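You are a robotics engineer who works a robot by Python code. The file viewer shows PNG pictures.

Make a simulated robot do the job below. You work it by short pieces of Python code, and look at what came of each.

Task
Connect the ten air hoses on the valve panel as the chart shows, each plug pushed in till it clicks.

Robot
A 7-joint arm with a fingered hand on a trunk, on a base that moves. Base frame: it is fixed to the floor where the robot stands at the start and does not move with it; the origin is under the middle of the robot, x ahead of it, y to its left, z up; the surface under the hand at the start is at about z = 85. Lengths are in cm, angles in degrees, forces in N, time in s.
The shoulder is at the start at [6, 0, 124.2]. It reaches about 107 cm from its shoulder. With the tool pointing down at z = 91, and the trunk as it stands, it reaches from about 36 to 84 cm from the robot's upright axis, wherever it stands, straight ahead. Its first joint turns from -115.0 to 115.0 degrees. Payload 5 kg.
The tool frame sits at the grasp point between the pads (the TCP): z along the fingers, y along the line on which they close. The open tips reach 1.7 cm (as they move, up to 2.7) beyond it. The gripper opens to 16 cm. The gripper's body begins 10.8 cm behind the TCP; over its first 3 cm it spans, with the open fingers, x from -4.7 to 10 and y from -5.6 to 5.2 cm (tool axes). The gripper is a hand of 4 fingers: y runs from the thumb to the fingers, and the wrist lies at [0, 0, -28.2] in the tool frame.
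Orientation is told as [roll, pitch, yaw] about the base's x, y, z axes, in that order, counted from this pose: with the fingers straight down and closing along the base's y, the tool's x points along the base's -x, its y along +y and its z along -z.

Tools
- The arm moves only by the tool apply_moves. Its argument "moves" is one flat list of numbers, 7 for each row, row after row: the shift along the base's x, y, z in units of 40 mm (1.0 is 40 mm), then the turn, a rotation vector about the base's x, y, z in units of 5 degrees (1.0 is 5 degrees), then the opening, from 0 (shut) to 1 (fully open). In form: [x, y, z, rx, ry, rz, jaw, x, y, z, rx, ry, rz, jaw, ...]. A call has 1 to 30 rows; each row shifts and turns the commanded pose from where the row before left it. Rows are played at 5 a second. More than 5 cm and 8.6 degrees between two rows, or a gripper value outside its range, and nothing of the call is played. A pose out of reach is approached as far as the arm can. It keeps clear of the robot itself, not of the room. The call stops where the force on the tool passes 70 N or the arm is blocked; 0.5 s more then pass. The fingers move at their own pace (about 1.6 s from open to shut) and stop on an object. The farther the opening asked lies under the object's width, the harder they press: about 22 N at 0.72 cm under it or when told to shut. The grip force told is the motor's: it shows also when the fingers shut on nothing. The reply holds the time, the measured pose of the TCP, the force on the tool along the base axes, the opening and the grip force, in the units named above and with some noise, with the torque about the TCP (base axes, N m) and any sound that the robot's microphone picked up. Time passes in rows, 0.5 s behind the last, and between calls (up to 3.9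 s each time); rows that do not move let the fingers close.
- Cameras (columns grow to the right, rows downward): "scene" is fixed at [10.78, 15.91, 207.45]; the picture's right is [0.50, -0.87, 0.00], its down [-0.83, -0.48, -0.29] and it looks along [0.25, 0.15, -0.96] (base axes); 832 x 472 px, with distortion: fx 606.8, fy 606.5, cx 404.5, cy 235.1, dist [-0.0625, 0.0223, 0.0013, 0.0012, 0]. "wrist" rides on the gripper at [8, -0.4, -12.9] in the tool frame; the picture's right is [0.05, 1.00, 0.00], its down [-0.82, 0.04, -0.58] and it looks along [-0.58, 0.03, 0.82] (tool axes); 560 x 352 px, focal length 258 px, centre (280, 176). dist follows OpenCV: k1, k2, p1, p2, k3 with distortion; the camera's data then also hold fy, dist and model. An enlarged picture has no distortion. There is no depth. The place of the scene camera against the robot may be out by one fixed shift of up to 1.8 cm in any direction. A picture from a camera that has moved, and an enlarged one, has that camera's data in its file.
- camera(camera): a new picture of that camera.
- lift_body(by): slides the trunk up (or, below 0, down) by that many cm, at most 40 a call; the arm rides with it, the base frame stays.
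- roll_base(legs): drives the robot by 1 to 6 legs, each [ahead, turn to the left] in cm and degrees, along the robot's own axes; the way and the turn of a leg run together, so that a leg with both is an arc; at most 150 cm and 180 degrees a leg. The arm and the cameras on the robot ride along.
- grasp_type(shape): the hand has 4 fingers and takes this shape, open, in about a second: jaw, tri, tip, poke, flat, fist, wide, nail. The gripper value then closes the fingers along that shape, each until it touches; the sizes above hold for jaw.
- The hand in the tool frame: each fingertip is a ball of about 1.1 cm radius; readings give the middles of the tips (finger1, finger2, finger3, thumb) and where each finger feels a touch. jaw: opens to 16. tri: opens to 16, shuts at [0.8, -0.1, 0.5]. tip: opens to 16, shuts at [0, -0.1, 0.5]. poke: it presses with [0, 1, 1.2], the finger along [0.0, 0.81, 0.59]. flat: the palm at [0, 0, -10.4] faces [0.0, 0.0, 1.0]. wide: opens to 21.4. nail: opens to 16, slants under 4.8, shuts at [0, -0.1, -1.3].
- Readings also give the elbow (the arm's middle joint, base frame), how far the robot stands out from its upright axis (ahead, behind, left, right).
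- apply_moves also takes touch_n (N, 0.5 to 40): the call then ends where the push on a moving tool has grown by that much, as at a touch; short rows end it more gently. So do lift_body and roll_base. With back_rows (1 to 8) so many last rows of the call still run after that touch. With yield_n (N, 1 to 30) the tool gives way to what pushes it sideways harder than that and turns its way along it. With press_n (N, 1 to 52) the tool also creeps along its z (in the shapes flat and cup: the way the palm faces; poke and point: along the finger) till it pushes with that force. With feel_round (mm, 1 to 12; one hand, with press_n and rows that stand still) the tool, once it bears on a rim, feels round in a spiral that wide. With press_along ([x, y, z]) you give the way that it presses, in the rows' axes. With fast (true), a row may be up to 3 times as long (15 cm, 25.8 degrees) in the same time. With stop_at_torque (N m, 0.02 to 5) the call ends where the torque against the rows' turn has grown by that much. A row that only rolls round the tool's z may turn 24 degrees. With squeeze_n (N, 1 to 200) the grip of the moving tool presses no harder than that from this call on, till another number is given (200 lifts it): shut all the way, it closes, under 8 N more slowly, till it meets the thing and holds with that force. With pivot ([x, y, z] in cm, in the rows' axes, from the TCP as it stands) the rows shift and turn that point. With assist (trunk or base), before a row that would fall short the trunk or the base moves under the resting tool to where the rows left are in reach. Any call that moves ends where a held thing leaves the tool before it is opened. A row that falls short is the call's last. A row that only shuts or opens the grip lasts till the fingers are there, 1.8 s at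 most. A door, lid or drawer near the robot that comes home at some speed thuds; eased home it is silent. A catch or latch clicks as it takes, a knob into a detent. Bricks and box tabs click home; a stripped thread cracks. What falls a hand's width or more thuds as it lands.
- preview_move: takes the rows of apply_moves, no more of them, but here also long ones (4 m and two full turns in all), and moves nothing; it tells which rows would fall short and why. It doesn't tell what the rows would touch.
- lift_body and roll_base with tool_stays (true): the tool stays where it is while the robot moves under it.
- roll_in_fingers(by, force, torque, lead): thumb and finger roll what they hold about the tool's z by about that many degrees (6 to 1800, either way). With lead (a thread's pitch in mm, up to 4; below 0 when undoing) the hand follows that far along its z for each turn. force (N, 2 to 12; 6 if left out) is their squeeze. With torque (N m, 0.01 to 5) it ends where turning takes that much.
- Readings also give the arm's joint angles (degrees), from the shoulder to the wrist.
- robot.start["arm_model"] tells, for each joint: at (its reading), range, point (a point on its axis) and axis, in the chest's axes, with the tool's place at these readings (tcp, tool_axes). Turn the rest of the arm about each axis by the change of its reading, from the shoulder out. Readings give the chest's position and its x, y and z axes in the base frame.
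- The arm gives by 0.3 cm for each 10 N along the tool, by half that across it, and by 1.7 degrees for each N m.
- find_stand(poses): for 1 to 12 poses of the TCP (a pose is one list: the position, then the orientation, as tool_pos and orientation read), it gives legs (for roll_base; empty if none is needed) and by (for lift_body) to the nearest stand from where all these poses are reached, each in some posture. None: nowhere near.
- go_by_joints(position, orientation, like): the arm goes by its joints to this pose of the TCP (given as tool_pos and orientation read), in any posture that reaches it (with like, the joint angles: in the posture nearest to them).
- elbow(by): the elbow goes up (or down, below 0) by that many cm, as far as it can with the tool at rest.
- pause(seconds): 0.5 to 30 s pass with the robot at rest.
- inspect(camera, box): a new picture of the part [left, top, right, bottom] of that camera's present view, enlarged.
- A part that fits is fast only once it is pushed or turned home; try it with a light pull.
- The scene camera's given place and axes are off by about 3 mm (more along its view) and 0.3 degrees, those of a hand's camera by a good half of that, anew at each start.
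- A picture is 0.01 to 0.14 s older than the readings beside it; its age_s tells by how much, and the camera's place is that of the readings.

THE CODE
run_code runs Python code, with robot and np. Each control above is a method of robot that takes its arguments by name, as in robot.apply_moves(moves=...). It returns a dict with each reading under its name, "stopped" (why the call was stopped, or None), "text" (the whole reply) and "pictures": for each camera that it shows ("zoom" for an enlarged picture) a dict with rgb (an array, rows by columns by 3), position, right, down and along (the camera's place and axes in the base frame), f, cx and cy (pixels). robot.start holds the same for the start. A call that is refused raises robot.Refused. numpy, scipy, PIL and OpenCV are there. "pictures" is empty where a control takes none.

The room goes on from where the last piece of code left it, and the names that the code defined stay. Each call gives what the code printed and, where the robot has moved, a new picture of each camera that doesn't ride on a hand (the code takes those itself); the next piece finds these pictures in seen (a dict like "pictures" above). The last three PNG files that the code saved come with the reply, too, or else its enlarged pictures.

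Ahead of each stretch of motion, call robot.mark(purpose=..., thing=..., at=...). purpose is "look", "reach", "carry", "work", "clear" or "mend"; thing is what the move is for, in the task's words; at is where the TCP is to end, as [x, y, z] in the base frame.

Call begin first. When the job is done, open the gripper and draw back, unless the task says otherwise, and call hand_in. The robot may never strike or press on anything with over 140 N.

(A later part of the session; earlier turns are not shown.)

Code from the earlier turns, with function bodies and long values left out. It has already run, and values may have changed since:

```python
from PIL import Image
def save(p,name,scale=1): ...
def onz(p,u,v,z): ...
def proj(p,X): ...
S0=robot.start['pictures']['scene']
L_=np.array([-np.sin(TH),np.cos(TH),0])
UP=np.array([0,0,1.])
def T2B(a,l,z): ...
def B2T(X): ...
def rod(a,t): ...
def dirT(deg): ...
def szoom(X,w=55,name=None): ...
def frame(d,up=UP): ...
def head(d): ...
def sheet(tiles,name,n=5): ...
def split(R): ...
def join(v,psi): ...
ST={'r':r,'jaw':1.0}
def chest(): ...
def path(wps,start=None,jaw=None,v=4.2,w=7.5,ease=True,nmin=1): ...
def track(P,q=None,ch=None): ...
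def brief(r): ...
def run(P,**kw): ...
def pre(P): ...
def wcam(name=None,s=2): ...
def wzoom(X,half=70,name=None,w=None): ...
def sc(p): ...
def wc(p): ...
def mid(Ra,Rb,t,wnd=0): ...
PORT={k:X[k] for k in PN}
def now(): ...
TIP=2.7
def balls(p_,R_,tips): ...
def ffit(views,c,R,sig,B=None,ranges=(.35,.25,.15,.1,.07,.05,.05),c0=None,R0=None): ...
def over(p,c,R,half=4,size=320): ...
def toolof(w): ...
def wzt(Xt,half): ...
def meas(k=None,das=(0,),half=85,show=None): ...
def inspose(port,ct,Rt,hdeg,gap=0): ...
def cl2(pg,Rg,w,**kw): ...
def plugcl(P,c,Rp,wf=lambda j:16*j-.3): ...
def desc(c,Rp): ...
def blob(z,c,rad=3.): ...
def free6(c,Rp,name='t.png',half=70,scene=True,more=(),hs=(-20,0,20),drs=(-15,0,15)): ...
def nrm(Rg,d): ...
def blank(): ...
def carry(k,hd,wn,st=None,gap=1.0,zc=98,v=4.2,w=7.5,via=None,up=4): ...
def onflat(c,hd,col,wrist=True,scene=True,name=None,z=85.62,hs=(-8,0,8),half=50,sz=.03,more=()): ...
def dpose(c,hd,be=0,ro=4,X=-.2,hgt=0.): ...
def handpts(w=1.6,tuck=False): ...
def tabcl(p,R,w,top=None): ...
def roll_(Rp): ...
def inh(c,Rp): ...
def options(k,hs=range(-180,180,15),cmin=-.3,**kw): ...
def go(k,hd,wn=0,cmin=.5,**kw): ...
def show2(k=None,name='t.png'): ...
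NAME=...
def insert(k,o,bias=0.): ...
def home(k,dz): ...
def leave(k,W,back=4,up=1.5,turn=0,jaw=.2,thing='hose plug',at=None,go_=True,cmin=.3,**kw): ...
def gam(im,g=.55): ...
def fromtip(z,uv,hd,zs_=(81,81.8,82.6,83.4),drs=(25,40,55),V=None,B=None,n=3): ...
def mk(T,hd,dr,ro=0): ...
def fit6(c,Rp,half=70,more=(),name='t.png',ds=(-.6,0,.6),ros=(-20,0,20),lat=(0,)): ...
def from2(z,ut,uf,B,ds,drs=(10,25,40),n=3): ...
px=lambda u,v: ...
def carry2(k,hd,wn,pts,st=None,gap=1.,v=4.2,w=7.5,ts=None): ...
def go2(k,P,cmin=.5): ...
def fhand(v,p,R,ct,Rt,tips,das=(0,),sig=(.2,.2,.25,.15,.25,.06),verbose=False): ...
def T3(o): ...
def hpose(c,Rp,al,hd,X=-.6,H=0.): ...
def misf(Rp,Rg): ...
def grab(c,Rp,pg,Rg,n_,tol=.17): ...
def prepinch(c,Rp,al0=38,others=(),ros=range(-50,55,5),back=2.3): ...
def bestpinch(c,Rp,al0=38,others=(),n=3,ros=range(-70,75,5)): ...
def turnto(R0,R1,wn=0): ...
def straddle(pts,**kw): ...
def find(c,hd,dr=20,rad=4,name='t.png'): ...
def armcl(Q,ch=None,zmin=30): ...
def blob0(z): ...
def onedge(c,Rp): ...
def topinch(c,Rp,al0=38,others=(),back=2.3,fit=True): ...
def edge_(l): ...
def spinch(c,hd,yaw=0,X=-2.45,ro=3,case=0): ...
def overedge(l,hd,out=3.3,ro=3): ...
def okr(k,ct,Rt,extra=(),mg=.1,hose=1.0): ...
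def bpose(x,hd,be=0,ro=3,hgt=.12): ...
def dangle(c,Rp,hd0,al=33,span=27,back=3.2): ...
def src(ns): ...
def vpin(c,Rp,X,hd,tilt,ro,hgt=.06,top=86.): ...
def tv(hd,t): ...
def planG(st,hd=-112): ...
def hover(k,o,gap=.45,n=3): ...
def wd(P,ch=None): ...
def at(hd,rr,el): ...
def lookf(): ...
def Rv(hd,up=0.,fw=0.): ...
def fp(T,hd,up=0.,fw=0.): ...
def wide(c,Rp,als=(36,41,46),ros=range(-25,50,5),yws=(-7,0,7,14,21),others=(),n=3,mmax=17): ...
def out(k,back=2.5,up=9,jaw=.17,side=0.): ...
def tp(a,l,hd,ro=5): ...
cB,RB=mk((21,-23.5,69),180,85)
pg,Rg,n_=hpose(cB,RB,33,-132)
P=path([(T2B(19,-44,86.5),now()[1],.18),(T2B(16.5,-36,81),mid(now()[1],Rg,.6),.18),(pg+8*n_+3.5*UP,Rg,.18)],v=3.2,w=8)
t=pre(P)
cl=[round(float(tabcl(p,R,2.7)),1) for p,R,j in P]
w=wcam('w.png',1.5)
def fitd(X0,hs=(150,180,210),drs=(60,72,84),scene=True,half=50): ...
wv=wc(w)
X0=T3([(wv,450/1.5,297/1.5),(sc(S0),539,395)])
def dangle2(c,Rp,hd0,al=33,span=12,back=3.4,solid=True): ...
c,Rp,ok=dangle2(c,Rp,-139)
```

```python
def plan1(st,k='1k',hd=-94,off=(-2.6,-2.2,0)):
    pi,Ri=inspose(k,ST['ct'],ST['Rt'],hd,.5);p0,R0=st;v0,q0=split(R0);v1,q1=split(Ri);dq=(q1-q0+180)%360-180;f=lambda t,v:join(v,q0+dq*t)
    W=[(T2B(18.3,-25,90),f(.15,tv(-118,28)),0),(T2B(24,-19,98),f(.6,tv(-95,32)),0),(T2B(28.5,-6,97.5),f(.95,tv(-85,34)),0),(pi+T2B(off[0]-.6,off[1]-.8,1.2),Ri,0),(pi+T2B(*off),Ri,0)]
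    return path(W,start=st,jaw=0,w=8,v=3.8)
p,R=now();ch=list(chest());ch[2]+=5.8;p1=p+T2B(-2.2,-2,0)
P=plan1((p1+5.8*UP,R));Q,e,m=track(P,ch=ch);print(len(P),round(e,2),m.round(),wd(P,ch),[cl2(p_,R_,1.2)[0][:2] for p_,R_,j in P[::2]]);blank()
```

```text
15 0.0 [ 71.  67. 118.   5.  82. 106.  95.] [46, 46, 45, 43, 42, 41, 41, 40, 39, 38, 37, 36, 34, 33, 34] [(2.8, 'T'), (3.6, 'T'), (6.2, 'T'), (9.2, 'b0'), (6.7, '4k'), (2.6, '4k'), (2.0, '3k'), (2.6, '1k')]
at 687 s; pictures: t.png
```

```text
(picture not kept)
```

```python
robot.mark(purpose='carry',thing='black hose plug to port '+NAME['1k'],at=P[-1][0].tolist())
r=run(path([(p1,R,0)],jaw=0,v=3));r=robot.lift_body(by=5.8);ST['r']=r;brief(r)
P=plan1(now());t=pre(P);print(t)
if t.startswith('every'):
    r=run(P);o=meas('1k',das=(-15,0,15));show2('1k');w=wcam('w.png',1.8)
else: blank()
```

```text
t 687.9 T [ 18.61 -22.32  73.64] o [9.7, -23.3, 66.9] F [0.1, 0.0, -0.8] M [-0.01, -0.01, 0.0] w 1.29 g 21.8 q [ 36  83 -26 120  83  59  57] stop: None
   | touch: [-, [0.07, 0.61, 0.49], -, [-0.07, -0.84, 0.29]]
   | joints allow a turn about the tool's z of: [110.0, -360.0]
t 689.1 T [ 18.57 -22.35  79.34] o [9.7, -23.2, 66.9] F [-0.1, -0.4, -0.3] M [-0.03, 0.0, -0.01] w 1.29 g 22.4 q [ 35  84 -27 119  83  60  57] stop: None
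   | touch: [-, [0.07, 0.57, 0.48], -, [0.06, -0.78, 0.3]]
every row is in reach
t 692.5 T [31.02  2.47 94.29] o [-0.2, -34.2, 117.9] F [0.3, -0.2, 0.1] M [0.0, 0.0, 0.03] w 1.28 g 21.7 q [  1  58 -14 140  82  52  48] stop: None
   | touch: [-, [-0.05, 0.61, 0.44], -, [-0.05, -0.8, 0.33]]
   | joints allow a turn about the tool's z of: [120.0, -220.0]
c [ 0.26 -0.23  1.  ] alpha 33.3 side -1.4 pinch X -0.61 H 0.10 q 0.81 tilt 2.0  | tip-port [-2.57 -1.96  0.62] portshift [ 0.03 -0.06 -0.16] 0.96
at 692 s; pictures: scene, t.png, w.png
```

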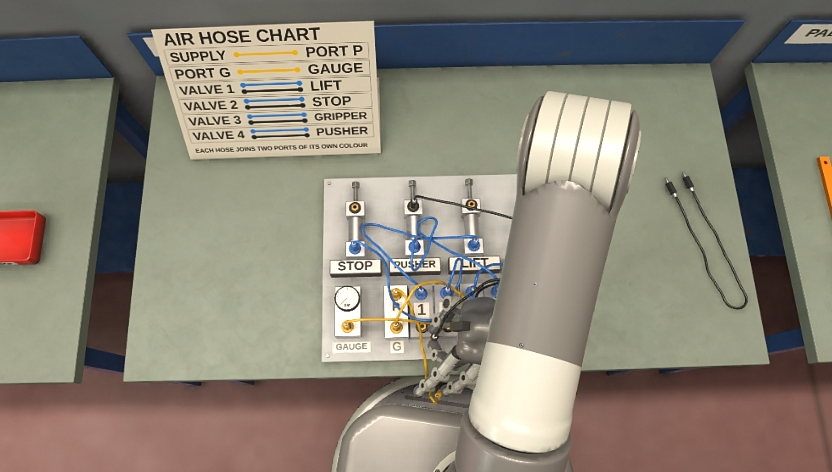

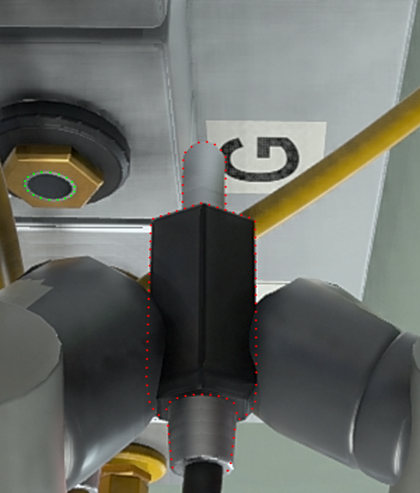

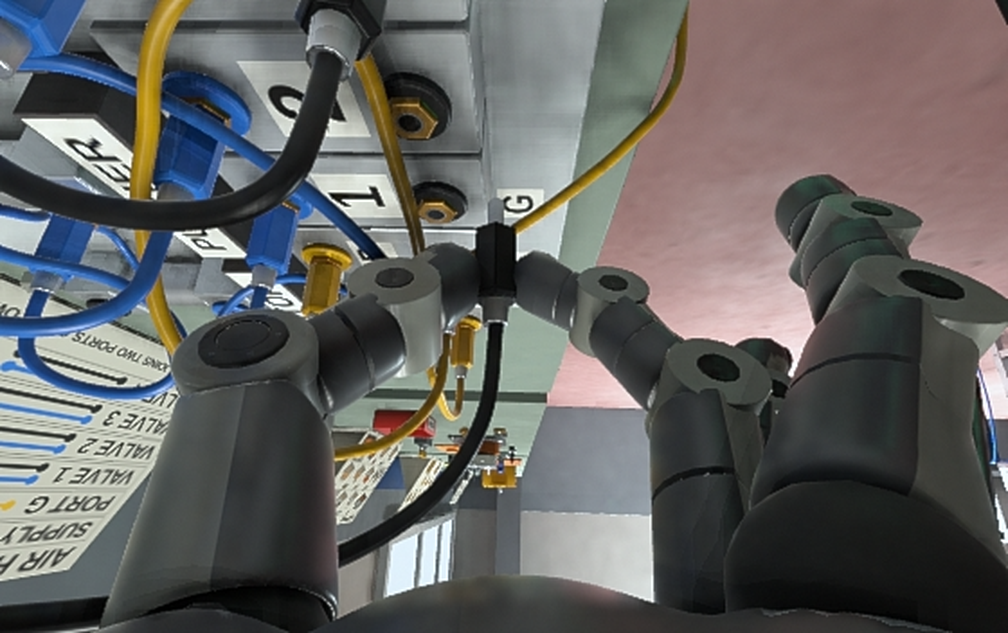

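```python
pi,Ri=inspose('1k',ST['ct'],ST['Rt'],-94,0);pi=pi+ST['port']-PORT['1k']
W=[(pi+T2B(-.3,.2,.45),Ri,0),(pi+T2B(1.2,2.0,.45),Ri,0),(pi+T2B(.1,.1,.5),Ri,0)]
P=path(W,jaw=0,v=1.6);t=pre(P);cl=min(cl2(p,R,1.2,skip=['1k'],hose=.3)[0] for p,R,j in P);print(t,cl)
if t.startswith('every') and cl[0]>.2:
    robot.mark(purpose='carry',thing='black hose plug to port '+NAME['1k']+', pushing loose strands aside',at=W[-1][0].tolist());r=run(P,touch_n=8)
    o=meas('1k',das=(-6,0,6));show2('1k');w=wcam('w.png',1.6)
else: blank()
```

```text
every row is in reach (0.5, '1b', [0, -4, -2])
t 696.0 T [33.61  4.74 94.27] o [1.7, -33.2, 114.4] F [0.7, -0.6, 0.1] M [0.03, 0.01, 0.01] w 1.28 g 22.1 q [ -4  56 -12 139  85  51  56] stop: None
   | touch: [-, [0.01, 0.63, 0.55], -, [-0.04, -0.84, 0.27]]
   | joints allow a turn about the tool's z of: [110.0, -230.0]
c [ 0.1  -0.23  1.4 ] alpha 33.5 side -1.3 pinch X -0.85 H 0.46 q 0.78 tilt 0.1  | tip-port [0.19 0.37 0.19] portshift [ 0.08 -0.08 -0.18] 0.32
at 697 s; pictures: scene, t.png, w.png
```

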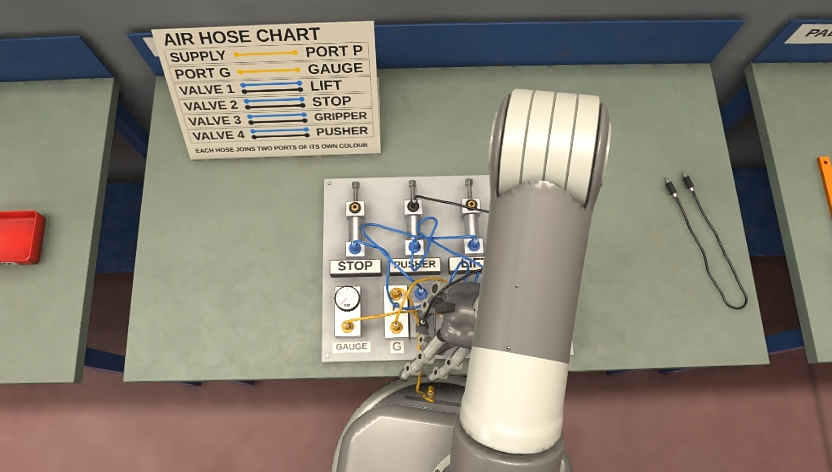

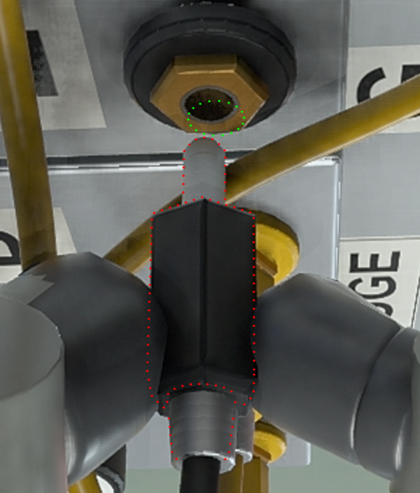

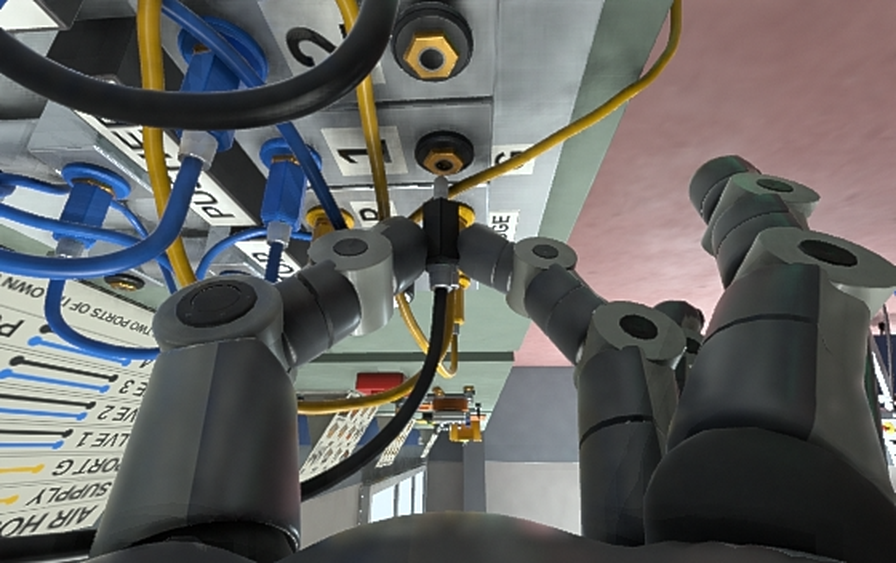

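```python
z=ST['z'];p,R=ST['pR'];ST['ct']=np.array([.26,-.23,1.02])
def setport(k,uv):
    z=ST['z'];u,v=(260+uv[0]*600/420)/2,uv[1]*704/493/2;X=onz(z,u,v,89.97);d=(X-z['position'])/np.linalg.norm(X-z['position']);ST['port']=z['position']+d*((PORT[k]-z['position'])@d);print('port',B2T(ST['port']-PORT[k]))
setport('1k',(209,105))
tip=p+R@(ST['ct']+TIP*ST['Rt'][:,0]);o=(p,R,tip,R@ST['Rt'][:,0]);print(B2T(tip-ST['port']));show2('1k')
s=szoom(T2B(33.7,5,92),22);save(gam(s['rgb'],.7),'s.png')
u,v=proj(s,PORT['1k']);print(u,v,proj(s,PORT['1k']+L_)-[u,v],proj(s,PORT['1k']+UP)-[u,v])
```

```text
port [ 0.09 -0.11 -0.14]
[0.08 0.14 0.56]
433.1108225189697 261.4700485485207 [-77.43   1.52] [  1.66 -11.51]
at 697 s; pictures: t.png, s.png
```

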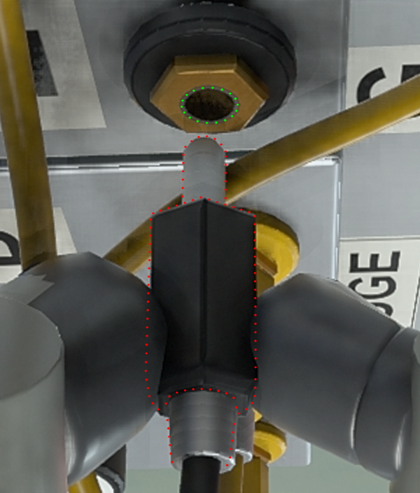

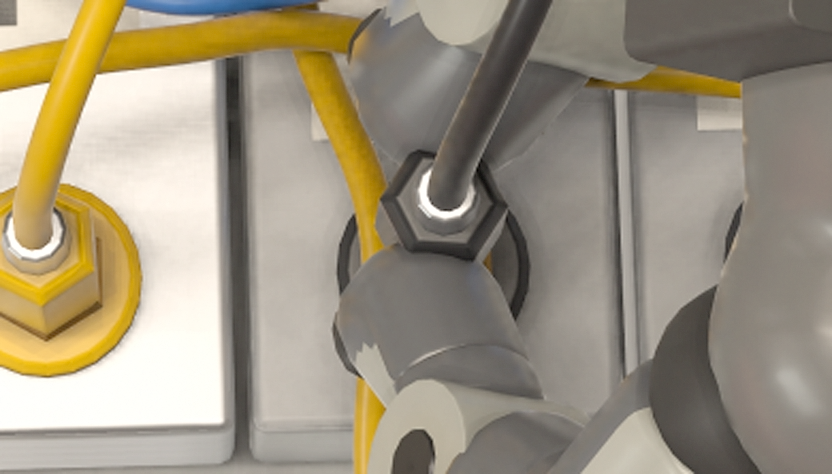

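```python
p,R=now();pi=p-(tip-ST['port'])
W=[(pi+T2B(-.5,3.0,.4),R,0),(pi+T2B(0,0,.5),R,0)]
P=path(W[:1],jaw=0,v=1.6);t=pre(P);cl=min(cl2(p_,R_,1.2,skip=['1k'],hose=.3)[0] for p_,R_,j in P);print(t,cl)
if t.startswith('every') and cl[0]>.1:
    r=run(P,touch_n=8);r=run(path(W[1:],jaw=0,v=1.6))
    p,R=now();s=szoom(T2B(33.7,5,92),22);save(gam(s['rgb'],.7),'s.png')
    z=wzt(ST['ct']+ST['Rt'][:,0],85);ST['z']=wc(z);ST['pR']=toolof(z);show2('1k')
else: blank()
```

```text
every row is in reach (0.8, 'G', [0, -2, 0])
t 698.4 T [33.15  7.43 94.11] o [1.7, -33.0, 114.5] F [-0.4, -1.6, -0.5] M [-0.01, 0.02, -0.06] w 1.28 g 21.9 q [ -6  56 -10 140  91  50  54] stop: None
   | touch: [-, [0.0, 0.67, 0.51], -, [-0.02, -0.8, 0.31]]
   | joints allow a turn about the tool's z of: [180.0, -220.0]
t 699.3 T [33.69  4.47 94.1 ] o [1.7, -33.4, 114.5] F [-1.7, 0.3, 1.7] M [0.0, 0.04, -0.01] w 1.28 g 22.1 q [ -3  57 -12 138  84  51  56] stop: None
   | touch: [-, [0.03, 0.67, 0.45], -, [0.08, -0.79, 0.31]]
   | joints allow a turn about the tool's z of: [110.0, -230.0]
at 700 s; pictures: scene, s.png, t.png
```

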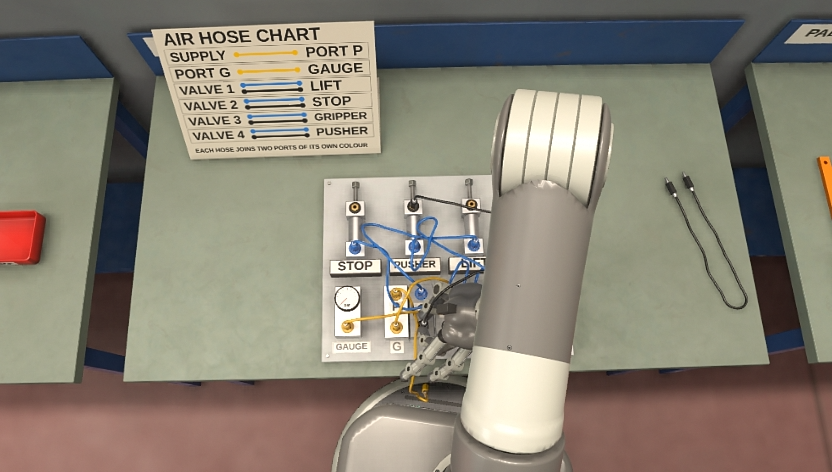

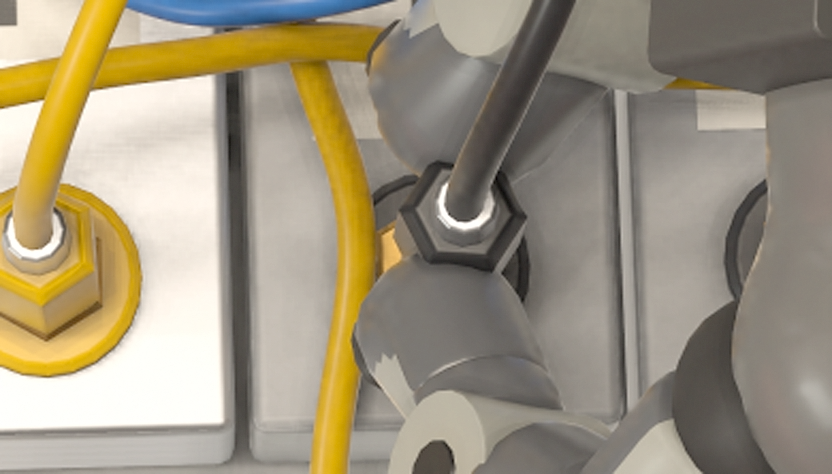

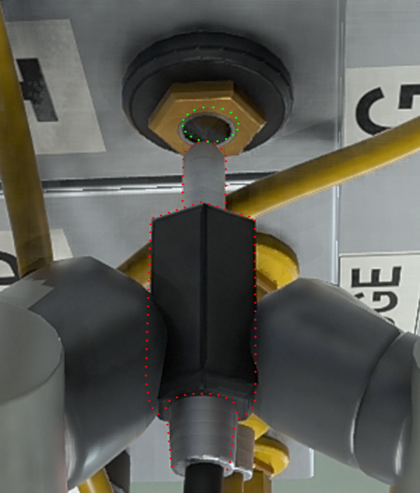

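```python
setport('1k',(207,129));p,R=ST['pR'];tip=p+R@(ST['ct']+TIP*ST['Rt'][:,0]);print(B2T(tip-ST['port']))
ST['port']=ST['port']+(((tip-ST['port'])@L_)+.22)*L_*.6;print(B2T(tip-ST['port']))
o=(p,R,tip,R@ST['Rt'][:,0]);ok=insert('1k',o,0.);print(ok)
```

```text
port [ 0.13 -0.08 -0.09]
[ 0.04 -0.04  0.36]
[ 0.04 -0.15  0.36]
enter depth 0.49 F [0.2, -0.4, 5.6] None
push F [-0.7, 0.4, 16.8] snap True None ['heard: snap']
pull F [-0.8, -0.1, -9.2]
c [ 0.32 -0.2   0.94] alpha 34.4 side -1.1 pinch X -0.63 H 0.04 q 0.55 tilt 1.1  | tip-port [-0.07 -0.11 -1.39] portshift [ 0.28 -0.07 -0.13] 0.34
True
at 703 s; pictures: scene, t.png
```

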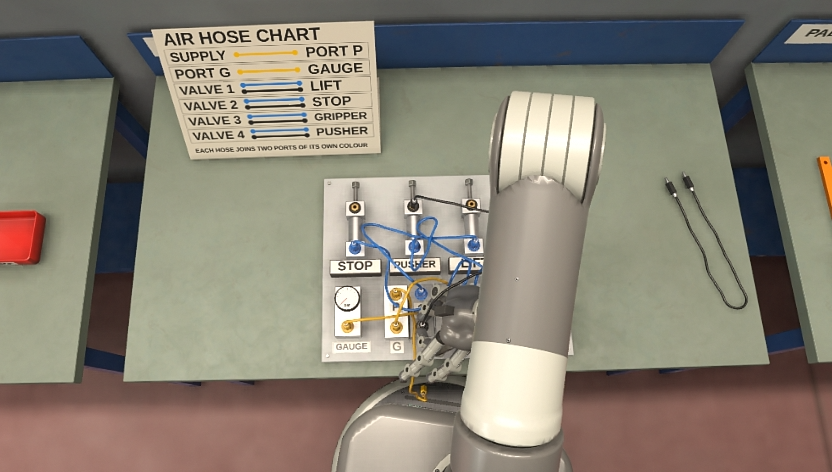

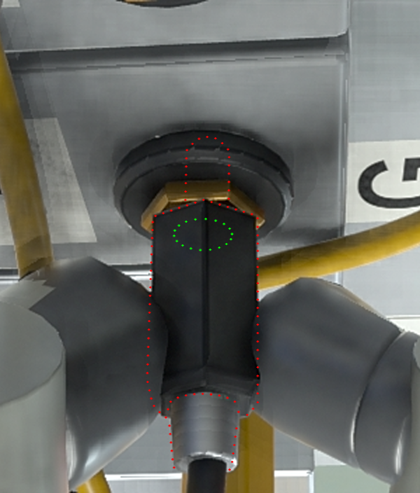

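```python
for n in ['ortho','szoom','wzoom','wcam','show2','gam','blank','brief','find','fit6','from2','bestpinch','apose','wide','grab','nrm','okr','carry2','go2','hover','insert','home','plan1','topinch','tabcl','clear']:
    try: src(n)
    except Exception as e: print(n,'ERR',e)
s=robot.camera(camera='scene')['pictures']['scene']
Image.fromarray(s['rgb']).resize((1664,944),Image.LANCZOS).save('s.png')
```

```text
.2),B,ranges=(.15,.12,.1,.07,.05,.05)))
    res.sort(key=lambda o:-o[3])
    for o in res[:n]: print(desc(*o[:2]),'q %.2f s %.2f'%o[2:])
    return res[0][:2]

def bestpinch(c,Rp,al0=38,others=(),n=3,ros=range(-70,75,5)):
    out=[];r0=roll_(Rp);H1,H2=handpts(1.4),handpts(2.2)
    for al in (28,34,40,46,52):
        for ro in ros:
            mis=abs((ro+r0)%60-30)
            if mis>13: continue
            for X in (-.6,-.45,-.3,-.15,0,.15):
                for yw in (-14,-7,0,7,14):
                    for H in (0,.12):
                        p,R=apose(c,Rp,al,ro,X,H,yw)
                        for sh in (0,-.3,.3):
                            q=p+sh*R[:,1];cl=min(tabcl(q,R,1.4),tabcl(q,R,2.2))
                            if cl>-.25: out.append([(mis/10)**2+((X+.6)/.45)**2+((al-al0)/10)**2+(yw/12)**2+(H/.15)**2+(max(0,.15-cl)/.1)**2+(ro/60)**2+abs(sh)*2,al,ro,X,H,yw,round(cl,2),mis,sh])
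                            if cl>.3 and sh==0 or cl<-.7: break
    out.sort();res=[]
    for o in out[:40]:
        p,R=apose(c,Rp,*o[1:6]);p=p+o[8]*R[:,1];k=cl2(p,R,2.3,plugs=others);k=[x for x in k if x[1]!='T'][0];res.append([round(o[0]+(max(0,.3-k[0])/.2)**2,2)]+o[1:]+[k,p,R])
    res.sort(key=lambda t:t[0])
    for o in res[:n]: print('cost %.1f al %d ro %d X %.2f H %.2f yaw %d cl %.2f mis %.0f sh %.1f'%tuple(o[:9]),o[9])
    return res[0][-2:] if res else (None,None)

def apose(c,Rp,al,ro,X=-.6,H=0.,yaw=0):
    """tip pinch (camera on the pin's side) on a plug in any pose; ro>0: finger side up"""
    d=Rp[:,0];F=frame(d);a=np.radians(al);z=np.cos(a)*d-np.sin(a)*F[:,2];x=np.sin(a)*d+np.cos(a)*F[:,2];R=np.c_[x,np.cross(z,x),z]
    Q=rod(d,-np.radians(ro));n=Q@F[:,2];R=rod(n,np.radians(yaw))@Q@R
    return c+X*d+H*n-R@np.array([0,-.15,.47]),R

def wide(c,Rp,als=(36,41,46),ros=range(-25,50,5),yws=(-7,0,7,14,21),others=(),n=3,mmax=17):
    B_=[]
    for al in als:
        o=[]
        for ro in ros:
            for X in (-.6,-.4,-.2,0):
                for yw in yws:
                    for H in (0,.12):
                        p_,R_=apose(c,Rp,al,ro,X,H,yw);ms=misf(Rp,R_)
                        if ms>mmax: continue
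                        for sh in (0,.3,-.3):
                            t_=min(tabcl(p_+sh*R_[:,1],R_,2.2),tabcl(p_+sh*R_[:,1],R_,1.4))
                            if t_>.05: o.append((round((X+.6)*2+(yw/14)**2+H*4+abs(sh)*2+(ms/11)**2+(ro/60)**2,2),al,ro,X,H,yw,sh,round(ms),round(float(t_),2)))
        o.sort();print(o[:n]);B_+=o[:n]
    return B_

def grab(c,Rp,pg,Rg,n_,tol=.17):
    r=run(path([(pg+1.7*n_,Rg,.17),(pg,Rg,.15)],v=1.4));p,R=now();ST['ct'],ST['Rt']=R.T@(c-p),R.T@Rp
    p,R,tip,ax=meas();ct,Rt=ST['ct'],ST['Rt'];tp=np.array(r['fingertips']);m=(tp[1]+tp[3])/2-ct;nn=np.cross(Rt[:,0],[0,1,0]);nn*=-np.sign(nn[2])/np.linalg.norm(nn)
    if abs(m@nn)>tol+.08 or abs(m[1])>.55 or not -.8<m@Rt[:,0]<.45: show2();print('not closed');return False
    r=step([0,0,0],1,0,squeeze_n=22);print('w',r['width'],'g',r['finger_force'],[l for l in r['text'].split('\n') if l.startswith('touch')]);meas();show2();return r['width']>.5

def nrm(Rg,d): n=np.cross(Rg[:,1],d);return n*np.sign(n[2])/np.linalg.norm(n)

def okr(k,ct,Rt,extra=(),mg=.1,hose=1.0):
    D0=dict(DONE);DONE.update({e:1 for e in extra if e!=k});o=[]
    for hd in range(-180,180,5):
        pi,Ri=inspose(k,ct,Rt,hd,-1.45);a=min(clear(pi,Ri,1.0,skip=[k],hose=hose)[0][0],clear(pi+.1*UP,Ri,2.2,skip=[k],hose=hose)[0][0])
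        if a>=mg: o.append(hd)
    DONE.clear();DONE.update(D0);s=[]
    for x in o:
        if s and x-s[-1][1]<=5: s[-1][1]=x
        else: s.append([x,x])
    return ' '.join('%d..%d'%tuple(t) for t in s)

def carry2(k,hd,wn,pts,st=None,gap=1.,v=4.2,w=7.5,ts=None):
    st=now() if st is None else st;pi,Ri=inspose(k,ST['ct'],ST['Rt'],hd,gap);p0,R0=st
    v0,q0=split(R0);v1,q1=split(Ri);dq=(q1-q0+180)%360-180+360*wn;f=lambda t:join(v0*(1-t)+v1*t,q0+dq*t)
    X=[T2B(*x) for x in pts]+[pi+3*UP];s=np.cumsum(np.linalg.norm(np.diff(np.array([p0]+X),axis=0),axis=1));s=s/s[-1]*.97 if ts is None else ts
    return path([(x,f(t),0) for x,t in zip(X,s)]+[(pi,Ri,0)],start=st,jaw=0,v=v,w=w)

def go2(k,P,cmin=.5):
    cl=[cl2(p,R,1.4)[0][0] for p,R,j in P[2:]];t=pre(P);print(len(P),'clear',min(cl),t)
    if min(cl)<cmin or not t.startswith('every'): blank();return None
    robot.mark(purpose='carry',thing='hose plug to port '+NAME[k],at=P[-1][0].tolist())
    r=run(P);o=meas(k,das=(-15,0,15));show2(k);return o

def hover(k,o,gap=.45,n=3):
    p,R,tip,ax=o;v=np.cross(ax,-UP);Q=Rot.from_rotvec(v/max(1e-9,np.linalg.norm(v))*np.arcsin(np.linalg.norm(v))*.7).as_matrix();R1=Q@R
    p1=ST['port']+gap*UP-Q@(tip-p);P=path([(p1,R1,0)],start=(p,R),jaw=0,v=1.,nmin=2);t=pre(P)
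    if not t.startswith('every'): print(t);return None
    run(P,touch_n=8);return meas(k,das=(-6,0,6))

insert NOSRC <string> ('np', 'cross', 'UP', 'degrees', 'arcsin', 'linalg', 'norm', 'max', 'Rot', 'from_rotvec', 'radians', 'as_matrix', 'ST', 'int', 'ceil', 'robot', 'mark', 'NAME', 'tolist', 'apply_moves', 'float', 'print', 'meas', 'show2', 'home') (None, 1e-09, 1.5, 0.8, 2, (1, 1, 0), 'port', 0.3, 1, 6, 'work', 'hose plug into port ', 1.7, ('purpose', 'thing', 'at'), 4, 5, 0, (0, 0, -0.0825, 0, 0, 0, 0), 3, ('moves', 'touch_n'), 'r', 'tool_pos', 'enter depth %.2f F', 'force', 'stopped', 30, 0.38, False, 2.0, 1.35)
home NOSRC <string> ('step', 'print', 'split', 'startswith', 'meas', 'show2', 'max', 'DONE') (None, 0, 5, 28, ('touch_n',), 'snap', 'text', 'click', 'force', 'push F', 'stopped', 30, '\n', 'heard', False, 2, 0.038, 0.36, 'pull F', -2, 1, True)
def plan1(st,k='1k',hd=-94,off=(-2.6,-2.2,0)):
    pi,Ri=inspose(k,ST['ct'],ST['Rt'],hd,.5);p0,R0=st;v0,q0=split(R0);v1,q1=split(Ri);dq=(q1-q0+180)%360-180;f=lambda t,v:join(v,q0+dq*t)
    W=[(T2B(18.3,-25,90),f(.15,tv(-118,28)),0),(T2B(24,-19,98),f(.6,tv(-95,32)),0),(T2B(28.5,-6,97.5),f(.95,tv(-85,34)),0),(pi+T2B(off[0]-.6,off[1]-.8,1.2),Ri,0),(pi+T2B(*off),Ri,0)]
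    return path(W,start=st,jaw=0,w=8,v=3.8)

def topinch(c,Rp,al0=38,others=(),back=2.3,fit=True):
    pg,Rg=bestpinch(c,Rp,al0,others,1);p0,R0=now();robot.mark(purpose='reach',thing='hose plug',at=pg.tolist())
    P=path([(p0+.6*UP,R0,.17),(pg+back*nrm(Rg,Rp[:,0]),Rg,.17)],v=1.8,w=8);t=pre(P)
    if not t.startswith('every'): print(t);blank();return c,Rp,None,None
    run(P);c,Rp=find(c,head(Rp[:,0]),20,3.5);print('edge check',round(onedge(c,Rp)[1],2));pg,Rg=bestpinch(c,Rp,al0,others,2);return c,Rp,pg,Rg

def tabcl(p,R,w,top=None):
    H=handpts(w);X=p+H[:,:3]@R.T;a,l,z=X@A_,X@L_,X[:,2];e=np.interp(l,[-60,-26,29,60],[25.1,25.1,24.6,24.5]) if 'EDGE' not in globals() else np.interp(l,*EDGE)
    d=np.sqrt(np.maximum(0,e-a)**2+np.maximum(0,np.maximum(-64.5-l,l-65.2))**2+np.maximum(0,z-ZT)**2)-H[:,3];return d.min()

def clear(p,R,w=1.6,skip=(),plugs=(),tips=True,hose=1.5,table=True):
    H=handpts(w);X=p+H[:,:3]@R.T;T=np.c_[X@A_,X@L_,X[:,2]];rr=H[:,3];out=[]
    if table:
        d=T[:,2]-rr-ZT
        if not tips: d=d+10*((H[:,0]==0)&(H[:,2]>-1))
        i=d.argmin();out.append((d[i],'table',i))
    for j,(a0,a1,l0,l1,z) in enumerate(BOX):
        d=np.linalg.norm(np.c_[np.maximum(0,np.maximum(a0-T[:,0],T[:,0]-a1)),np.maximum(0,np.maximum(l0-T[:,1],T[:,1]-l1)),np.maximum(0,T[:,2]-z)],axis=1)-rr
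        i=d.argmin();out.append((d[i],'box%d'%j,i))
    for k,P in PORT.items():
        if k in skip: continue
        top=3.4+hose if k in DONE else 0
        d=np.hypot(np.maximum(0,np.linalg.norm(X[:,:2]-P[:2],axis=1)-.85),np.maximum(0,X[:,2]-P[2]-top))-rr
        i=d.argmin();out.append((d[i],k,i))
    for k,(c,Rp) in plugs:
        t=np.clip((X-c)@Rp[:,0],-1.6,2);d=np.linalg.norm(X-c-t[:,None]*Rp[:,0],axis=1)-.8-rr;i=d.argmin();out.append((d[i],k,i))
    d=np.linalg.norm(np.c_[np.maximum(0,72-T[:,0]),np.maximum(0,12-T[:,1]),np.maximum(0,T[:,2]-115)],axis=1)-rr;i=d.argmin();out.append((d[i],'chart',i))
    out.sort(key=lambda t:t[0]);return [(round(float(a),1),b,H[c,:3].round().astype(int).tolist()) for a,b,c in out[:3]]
at 703 s; pictures: s.png
```

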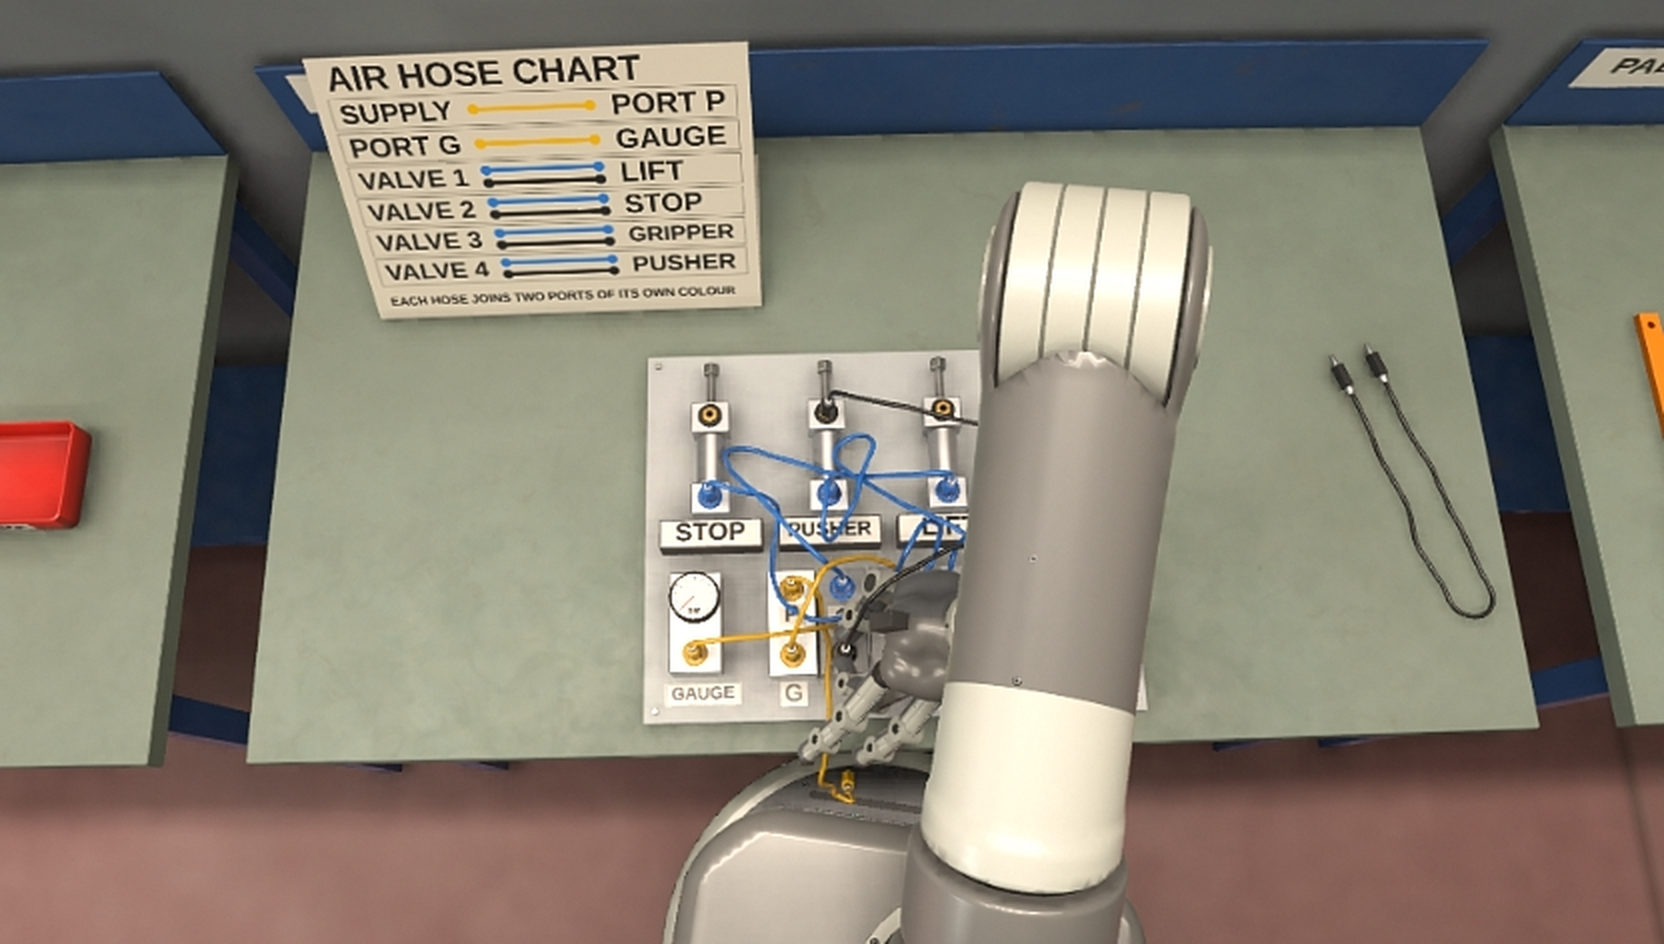

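```python
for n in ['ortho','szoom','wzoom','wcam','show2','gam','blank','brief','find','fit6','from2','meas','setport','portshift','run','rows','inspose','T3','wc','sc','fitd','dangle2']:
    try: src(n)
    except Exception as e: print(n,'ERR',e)
w=robot.camera(camera='wrist')['pictures']['wrist']
Image.fromarray(w['rgb']).resize((1120,704),Image.LANCZOS).save('w.png')
```

```text
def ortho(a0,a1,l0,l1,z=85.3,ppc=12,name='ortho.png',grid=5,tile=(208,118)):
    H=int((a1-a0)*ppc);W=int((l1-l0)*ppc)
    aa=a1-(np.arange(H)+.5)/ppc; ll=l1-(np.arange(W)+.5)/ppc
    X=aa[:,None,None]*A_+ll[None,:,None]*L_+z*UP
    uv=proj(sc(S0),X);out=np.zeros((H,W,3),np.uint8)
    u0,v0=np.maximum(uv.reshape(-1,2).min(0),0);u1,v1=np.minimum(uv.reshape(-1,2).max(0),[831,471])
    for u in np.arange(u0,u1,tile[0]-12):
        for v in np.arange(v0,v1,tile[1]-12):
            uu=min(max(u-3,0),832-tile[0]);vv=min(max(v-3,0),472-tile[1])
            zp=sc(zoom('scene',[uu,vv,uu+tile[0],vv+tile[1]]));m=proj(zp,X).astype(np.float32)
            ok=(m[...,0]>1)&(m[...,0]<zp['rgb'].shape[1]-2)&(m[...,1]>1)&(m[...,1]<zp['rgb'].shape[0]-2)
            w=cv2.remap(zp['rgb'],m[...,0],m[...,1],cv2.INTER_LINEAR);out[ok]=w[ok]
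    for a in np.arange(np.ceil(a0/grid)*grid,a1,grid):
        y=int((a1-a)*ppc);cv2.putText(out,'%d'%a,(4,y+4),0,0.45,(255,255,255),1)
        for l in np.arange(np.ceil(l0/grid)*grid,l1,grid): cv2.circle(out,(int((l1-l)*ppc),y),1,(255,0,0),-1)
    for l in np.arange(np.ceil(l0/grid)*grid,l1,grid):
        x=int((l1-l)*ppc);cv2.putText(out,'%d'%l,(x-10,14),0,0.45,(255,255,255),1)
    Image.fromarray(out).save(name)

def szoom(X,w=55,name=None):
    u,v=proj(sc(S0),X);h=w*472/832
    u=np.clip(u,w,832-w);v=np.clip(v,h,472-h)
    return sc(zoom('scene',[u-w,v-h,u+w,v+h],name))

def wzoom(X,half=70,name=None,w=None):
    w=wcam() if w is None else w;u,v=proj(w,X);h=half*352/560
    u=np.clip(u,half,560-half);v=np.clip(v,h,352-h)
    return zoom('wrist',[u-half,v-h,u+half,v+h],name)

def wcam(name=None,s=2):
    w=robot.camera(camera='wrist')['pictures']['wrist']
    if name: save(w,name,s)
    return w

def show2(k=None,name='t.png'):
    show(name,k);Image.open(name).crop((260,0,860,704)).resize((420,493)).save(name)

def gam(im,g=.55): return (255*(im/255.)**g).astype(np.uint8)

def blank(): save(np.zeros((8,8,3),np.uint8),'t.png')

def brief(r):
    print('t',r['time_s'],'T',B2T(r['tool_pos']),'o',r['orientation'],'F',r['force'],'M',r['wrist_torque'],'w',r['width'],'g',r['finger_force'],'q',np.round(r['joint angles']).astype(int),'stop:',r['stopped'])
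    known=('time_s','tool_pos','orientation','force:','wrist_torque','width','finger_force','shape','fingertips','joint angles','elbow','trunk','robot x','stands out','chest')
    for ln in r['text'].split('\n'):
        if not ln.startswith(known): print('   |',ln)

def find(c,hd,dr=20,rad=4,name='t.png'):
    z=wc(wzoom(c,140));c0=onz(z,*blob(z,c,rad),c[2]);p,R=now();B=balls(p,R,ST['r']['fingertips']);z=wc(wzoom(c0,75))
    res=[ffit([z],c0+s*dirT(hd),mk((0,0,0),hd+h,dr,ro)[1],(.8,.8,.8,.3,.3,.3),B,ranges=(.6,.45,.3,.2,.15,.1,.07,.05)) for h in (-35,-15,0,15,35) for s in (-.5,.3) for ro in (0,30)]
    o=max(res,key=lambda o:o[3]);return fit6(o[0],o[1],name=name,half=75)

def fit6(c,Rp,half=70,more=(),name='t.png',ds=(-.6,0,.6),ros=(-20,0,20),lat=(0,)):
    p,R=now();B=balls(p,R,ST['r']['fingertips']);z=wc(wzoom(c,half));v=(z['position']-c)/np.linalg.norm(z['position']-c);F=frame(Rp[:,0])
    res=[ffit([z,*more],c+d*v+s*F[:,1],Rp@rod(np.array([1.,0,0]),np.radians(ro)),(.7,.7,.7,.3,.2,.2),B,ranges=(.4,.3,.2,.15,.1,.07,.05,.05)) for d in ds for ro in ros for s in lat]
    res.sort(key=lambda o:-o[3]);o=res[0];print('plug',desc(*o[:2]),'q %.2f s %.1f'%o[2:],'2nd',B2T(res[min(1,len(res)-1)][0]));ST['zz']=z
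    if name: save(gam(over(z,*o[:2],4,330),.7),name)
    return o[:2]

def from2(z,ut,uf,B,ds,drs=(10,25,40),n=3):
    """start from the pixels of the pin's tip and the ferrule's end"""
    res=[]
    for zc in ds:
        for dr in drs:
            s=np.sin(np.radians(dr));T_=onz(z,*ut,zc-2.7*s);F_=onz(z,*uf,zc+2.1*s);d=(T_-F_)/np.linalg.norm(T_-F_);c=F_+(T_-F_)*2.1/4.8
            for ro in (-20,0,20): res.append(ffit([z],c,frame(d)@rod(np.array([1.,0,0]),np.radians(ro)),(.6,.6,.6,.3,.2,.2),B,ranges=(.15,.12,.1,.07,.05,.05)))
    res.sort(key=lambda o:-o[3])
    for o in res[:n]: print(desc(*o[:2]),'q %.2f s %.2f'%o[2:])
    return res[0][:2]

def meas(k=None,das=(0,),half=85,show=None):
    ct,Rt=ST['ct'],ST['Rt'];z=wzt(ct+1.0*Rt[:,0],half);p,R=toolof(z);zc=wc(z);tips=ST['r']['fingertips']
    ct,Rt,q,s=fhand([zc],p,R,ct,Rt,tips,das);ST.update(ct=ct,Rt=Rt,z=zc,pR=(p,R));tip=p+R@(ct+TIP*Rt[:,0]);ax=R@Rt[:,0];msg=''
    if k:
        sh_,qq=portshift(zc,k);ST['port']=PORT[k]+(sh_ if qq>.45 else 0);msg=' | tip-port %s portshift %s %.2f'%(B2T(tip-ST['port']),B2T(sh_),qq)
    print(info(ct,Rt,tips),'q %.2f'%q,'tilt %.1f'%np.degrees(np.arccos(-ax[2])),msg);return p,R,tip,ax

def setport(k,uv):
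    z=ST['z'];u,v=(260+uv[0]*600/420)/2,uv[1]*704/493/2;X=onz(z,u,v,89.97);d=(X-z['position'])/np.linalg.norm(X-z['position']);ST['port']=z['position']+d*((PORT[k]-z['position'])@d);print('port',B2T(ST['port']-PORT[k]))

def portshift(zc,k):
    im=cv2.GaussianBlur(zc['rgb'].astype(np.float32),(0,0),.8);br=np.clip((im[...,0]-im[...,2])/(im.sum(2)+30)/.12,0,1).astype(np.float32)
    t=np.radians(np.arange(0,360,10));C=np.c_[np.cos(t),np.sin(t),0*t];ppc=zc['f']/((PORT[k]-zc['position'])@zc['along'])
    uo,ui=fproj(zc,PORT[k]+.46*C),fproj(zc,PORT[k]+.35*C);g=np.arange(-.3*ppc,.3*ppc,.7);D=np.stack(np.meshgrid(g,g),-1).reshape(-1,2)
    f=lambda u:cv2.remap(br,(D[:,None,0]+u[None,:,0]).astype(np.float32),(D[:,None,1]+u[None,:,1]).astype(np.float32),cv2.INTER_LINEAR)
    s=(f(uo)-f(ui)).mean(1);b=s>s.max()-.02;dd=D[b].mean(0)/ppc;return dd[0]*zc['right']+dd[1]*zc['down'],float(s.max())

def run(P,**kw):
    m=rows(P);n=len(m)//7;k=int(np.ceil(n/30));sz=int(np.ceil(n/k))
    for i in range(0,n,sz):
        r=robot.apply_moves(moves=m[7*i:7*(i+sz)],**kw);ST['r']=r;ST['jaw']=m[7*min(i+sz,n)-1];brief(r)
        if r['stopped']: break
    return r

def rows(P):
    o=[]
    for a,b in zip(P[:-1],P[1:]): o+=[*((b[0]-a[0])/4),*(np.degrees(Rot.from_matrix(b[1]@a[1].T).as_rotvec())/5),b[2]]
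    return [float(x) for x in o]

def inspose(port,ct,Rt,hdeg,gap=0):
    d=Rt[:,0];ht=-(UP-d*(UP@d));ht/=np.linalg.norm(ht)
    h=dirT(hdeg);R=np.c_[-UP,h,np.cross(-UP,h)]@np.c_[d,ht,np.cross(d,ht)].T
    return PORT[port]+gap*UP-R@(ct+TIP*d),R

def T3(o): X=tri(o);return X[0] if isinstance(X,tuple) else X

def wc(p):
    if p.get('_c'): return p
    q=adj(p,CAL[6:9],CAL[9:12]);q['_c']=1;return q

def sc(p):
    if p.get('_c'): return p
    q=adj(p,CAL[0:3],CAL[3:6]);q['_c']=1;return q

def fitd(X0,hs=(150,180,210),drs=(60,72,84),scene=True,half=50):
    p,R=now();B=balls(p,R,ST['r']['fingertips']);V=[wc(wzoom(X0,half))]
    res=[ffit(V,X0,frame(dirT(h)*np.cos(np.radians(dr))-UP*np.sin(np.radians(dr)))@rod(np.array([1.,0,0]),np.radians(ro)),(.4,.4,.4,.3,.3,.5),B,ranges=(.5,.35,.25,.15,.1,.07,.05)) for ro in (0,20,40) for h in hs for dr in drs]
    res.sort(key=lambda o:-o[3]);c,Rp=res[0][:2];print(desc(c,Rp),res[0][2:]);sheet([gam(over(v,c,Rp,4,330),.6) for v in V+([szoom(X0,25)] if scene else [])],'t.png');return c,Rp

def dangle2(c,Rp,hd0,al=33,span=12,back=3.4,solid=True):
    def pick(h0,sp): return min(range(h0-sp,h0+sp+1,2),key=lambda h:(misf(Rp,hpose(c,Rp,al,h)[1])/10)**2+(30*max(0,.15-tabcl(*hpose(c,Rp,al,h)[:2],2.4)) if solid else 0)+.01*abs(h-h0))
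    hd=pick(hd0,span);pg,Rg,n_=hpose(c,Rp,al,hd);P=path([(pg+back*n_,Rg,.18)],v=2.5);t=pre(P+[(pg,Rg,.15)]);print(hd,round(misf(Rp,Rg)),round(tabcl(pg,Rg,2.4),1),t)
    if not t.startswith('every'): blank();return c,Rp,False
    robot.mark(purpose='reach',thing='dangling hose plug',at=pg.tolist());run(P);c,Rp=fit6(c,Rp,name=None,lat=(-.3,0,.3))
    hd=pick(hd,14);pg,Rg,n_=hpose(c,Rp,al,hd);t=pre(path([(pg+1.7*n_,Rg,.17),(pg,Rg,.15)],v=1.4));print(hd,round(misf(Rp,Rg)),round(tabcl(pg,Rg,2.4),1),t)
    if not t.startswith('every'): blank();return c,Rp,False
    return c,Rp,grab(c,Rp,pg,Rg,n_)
at 703 s; pictures: w.png
```

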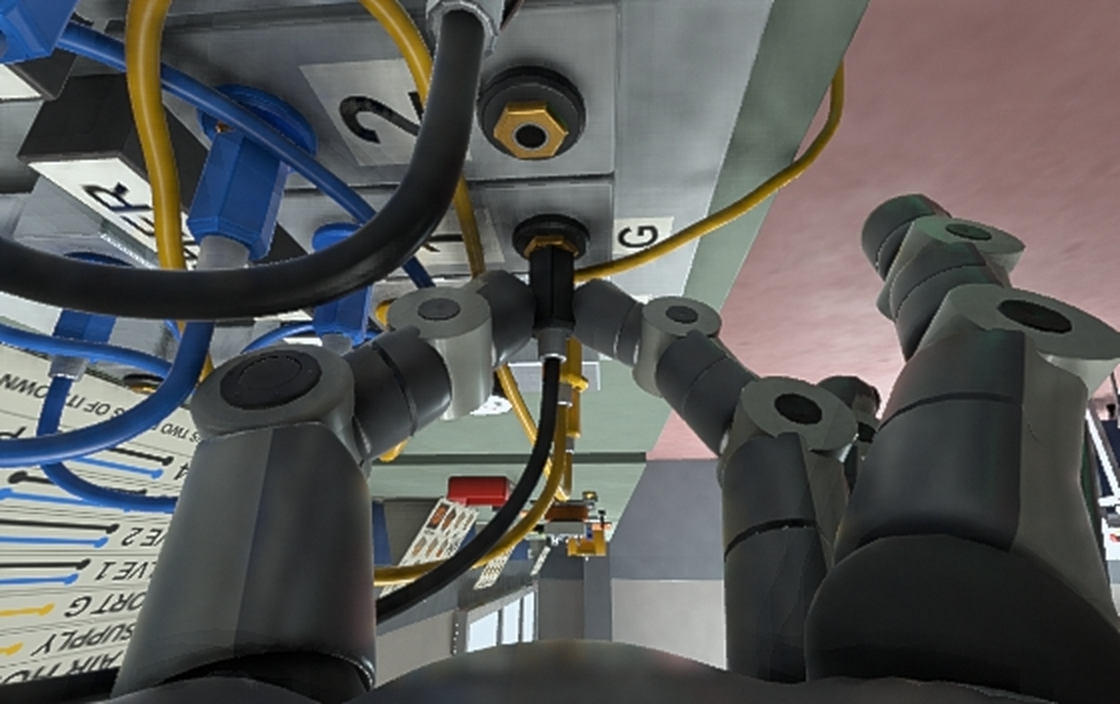

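```python
p,R=now();h=-R[:,2]*[1,1,0];h/=np.linalg.norm(h)
print(wd([(p,R,0),(p+2.5*h+9*UP,R,0),(p+4*h+9*UP,R,0)]))
ok=out('1k',3.5,9.5);print(ok)
wcam('w.png')
```

```text
[36, 32, 32]
t 708.5 T [ 33.34   1.19 101.96] o [1.7, -33.2, 114.1] F [-0.2, -0.3, 0.5] M [0.03, 0.02, -0.01] w 2.67 g 0.0 q [ -3  42 -19 144  68  52  68] stop: None
   | joints allow a turn about the tool's z of: [110.0, -360.0]
True
at 709 s; pictures: scene, w.png
```

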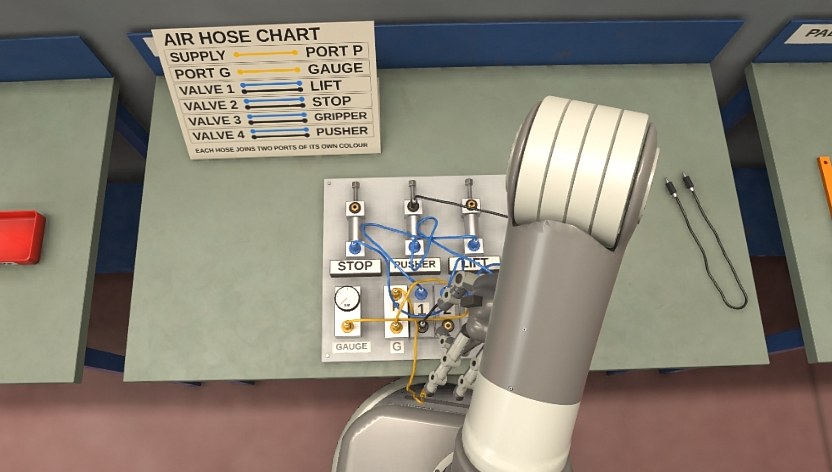

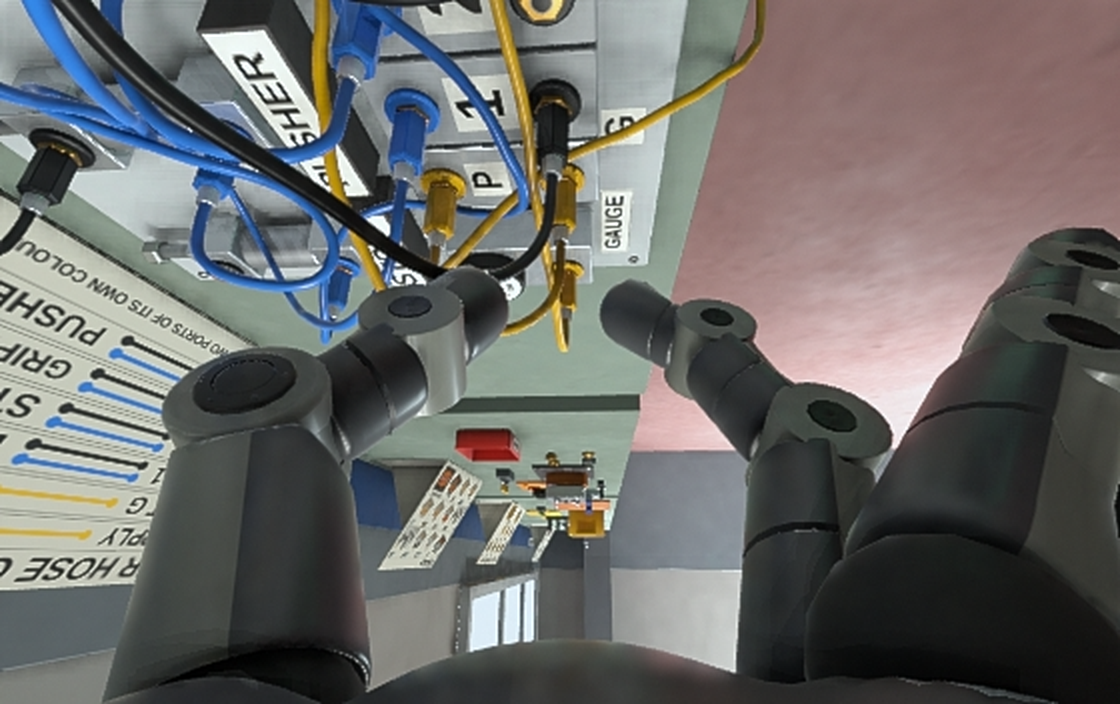

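```python
p,R=now();R1=Rv(-62,0,8);f=turnto(R,R1,0)
print(R1[:,2].round(2),head(R1[:,0]))
P=path([(T2B(37,-4,106),f(.15),.17),(T2B(47,-15,108.5),f(.65),.17),(T2B(54,-25,105),R1,.17)])
t=pre(P);print(t,wd(P),min(cl2(a,b,2.7)[0][0] for a,b,j in P))
if t.startswith('every'):
    robot.mark(purpose='reach',thing='black hose plug',at=P[-1][0].tolist());run(P)
wcam('w.png')
```

```text
turn 35
[ 0.12 -0.07 -0.99] -62.0
every row is in reach [32, 33, 34, 36, 38, 40, 43, 45, 47, 50, 51] 5.9
t 711.4 T [ 53.71 -25.09 105.2 ] o [0.4, 8.1, 149.4] F [0.0, 0.0, 0.5] M [-0.01, 0.02, -0.01] w 2.67 g 0.0 q [-15  46 -36 111  34  34  86] stop: None
   | joints allow a turn about the tool's z of: [120.0, -330.0]
at 711 s; pictures: scene, w.png
```

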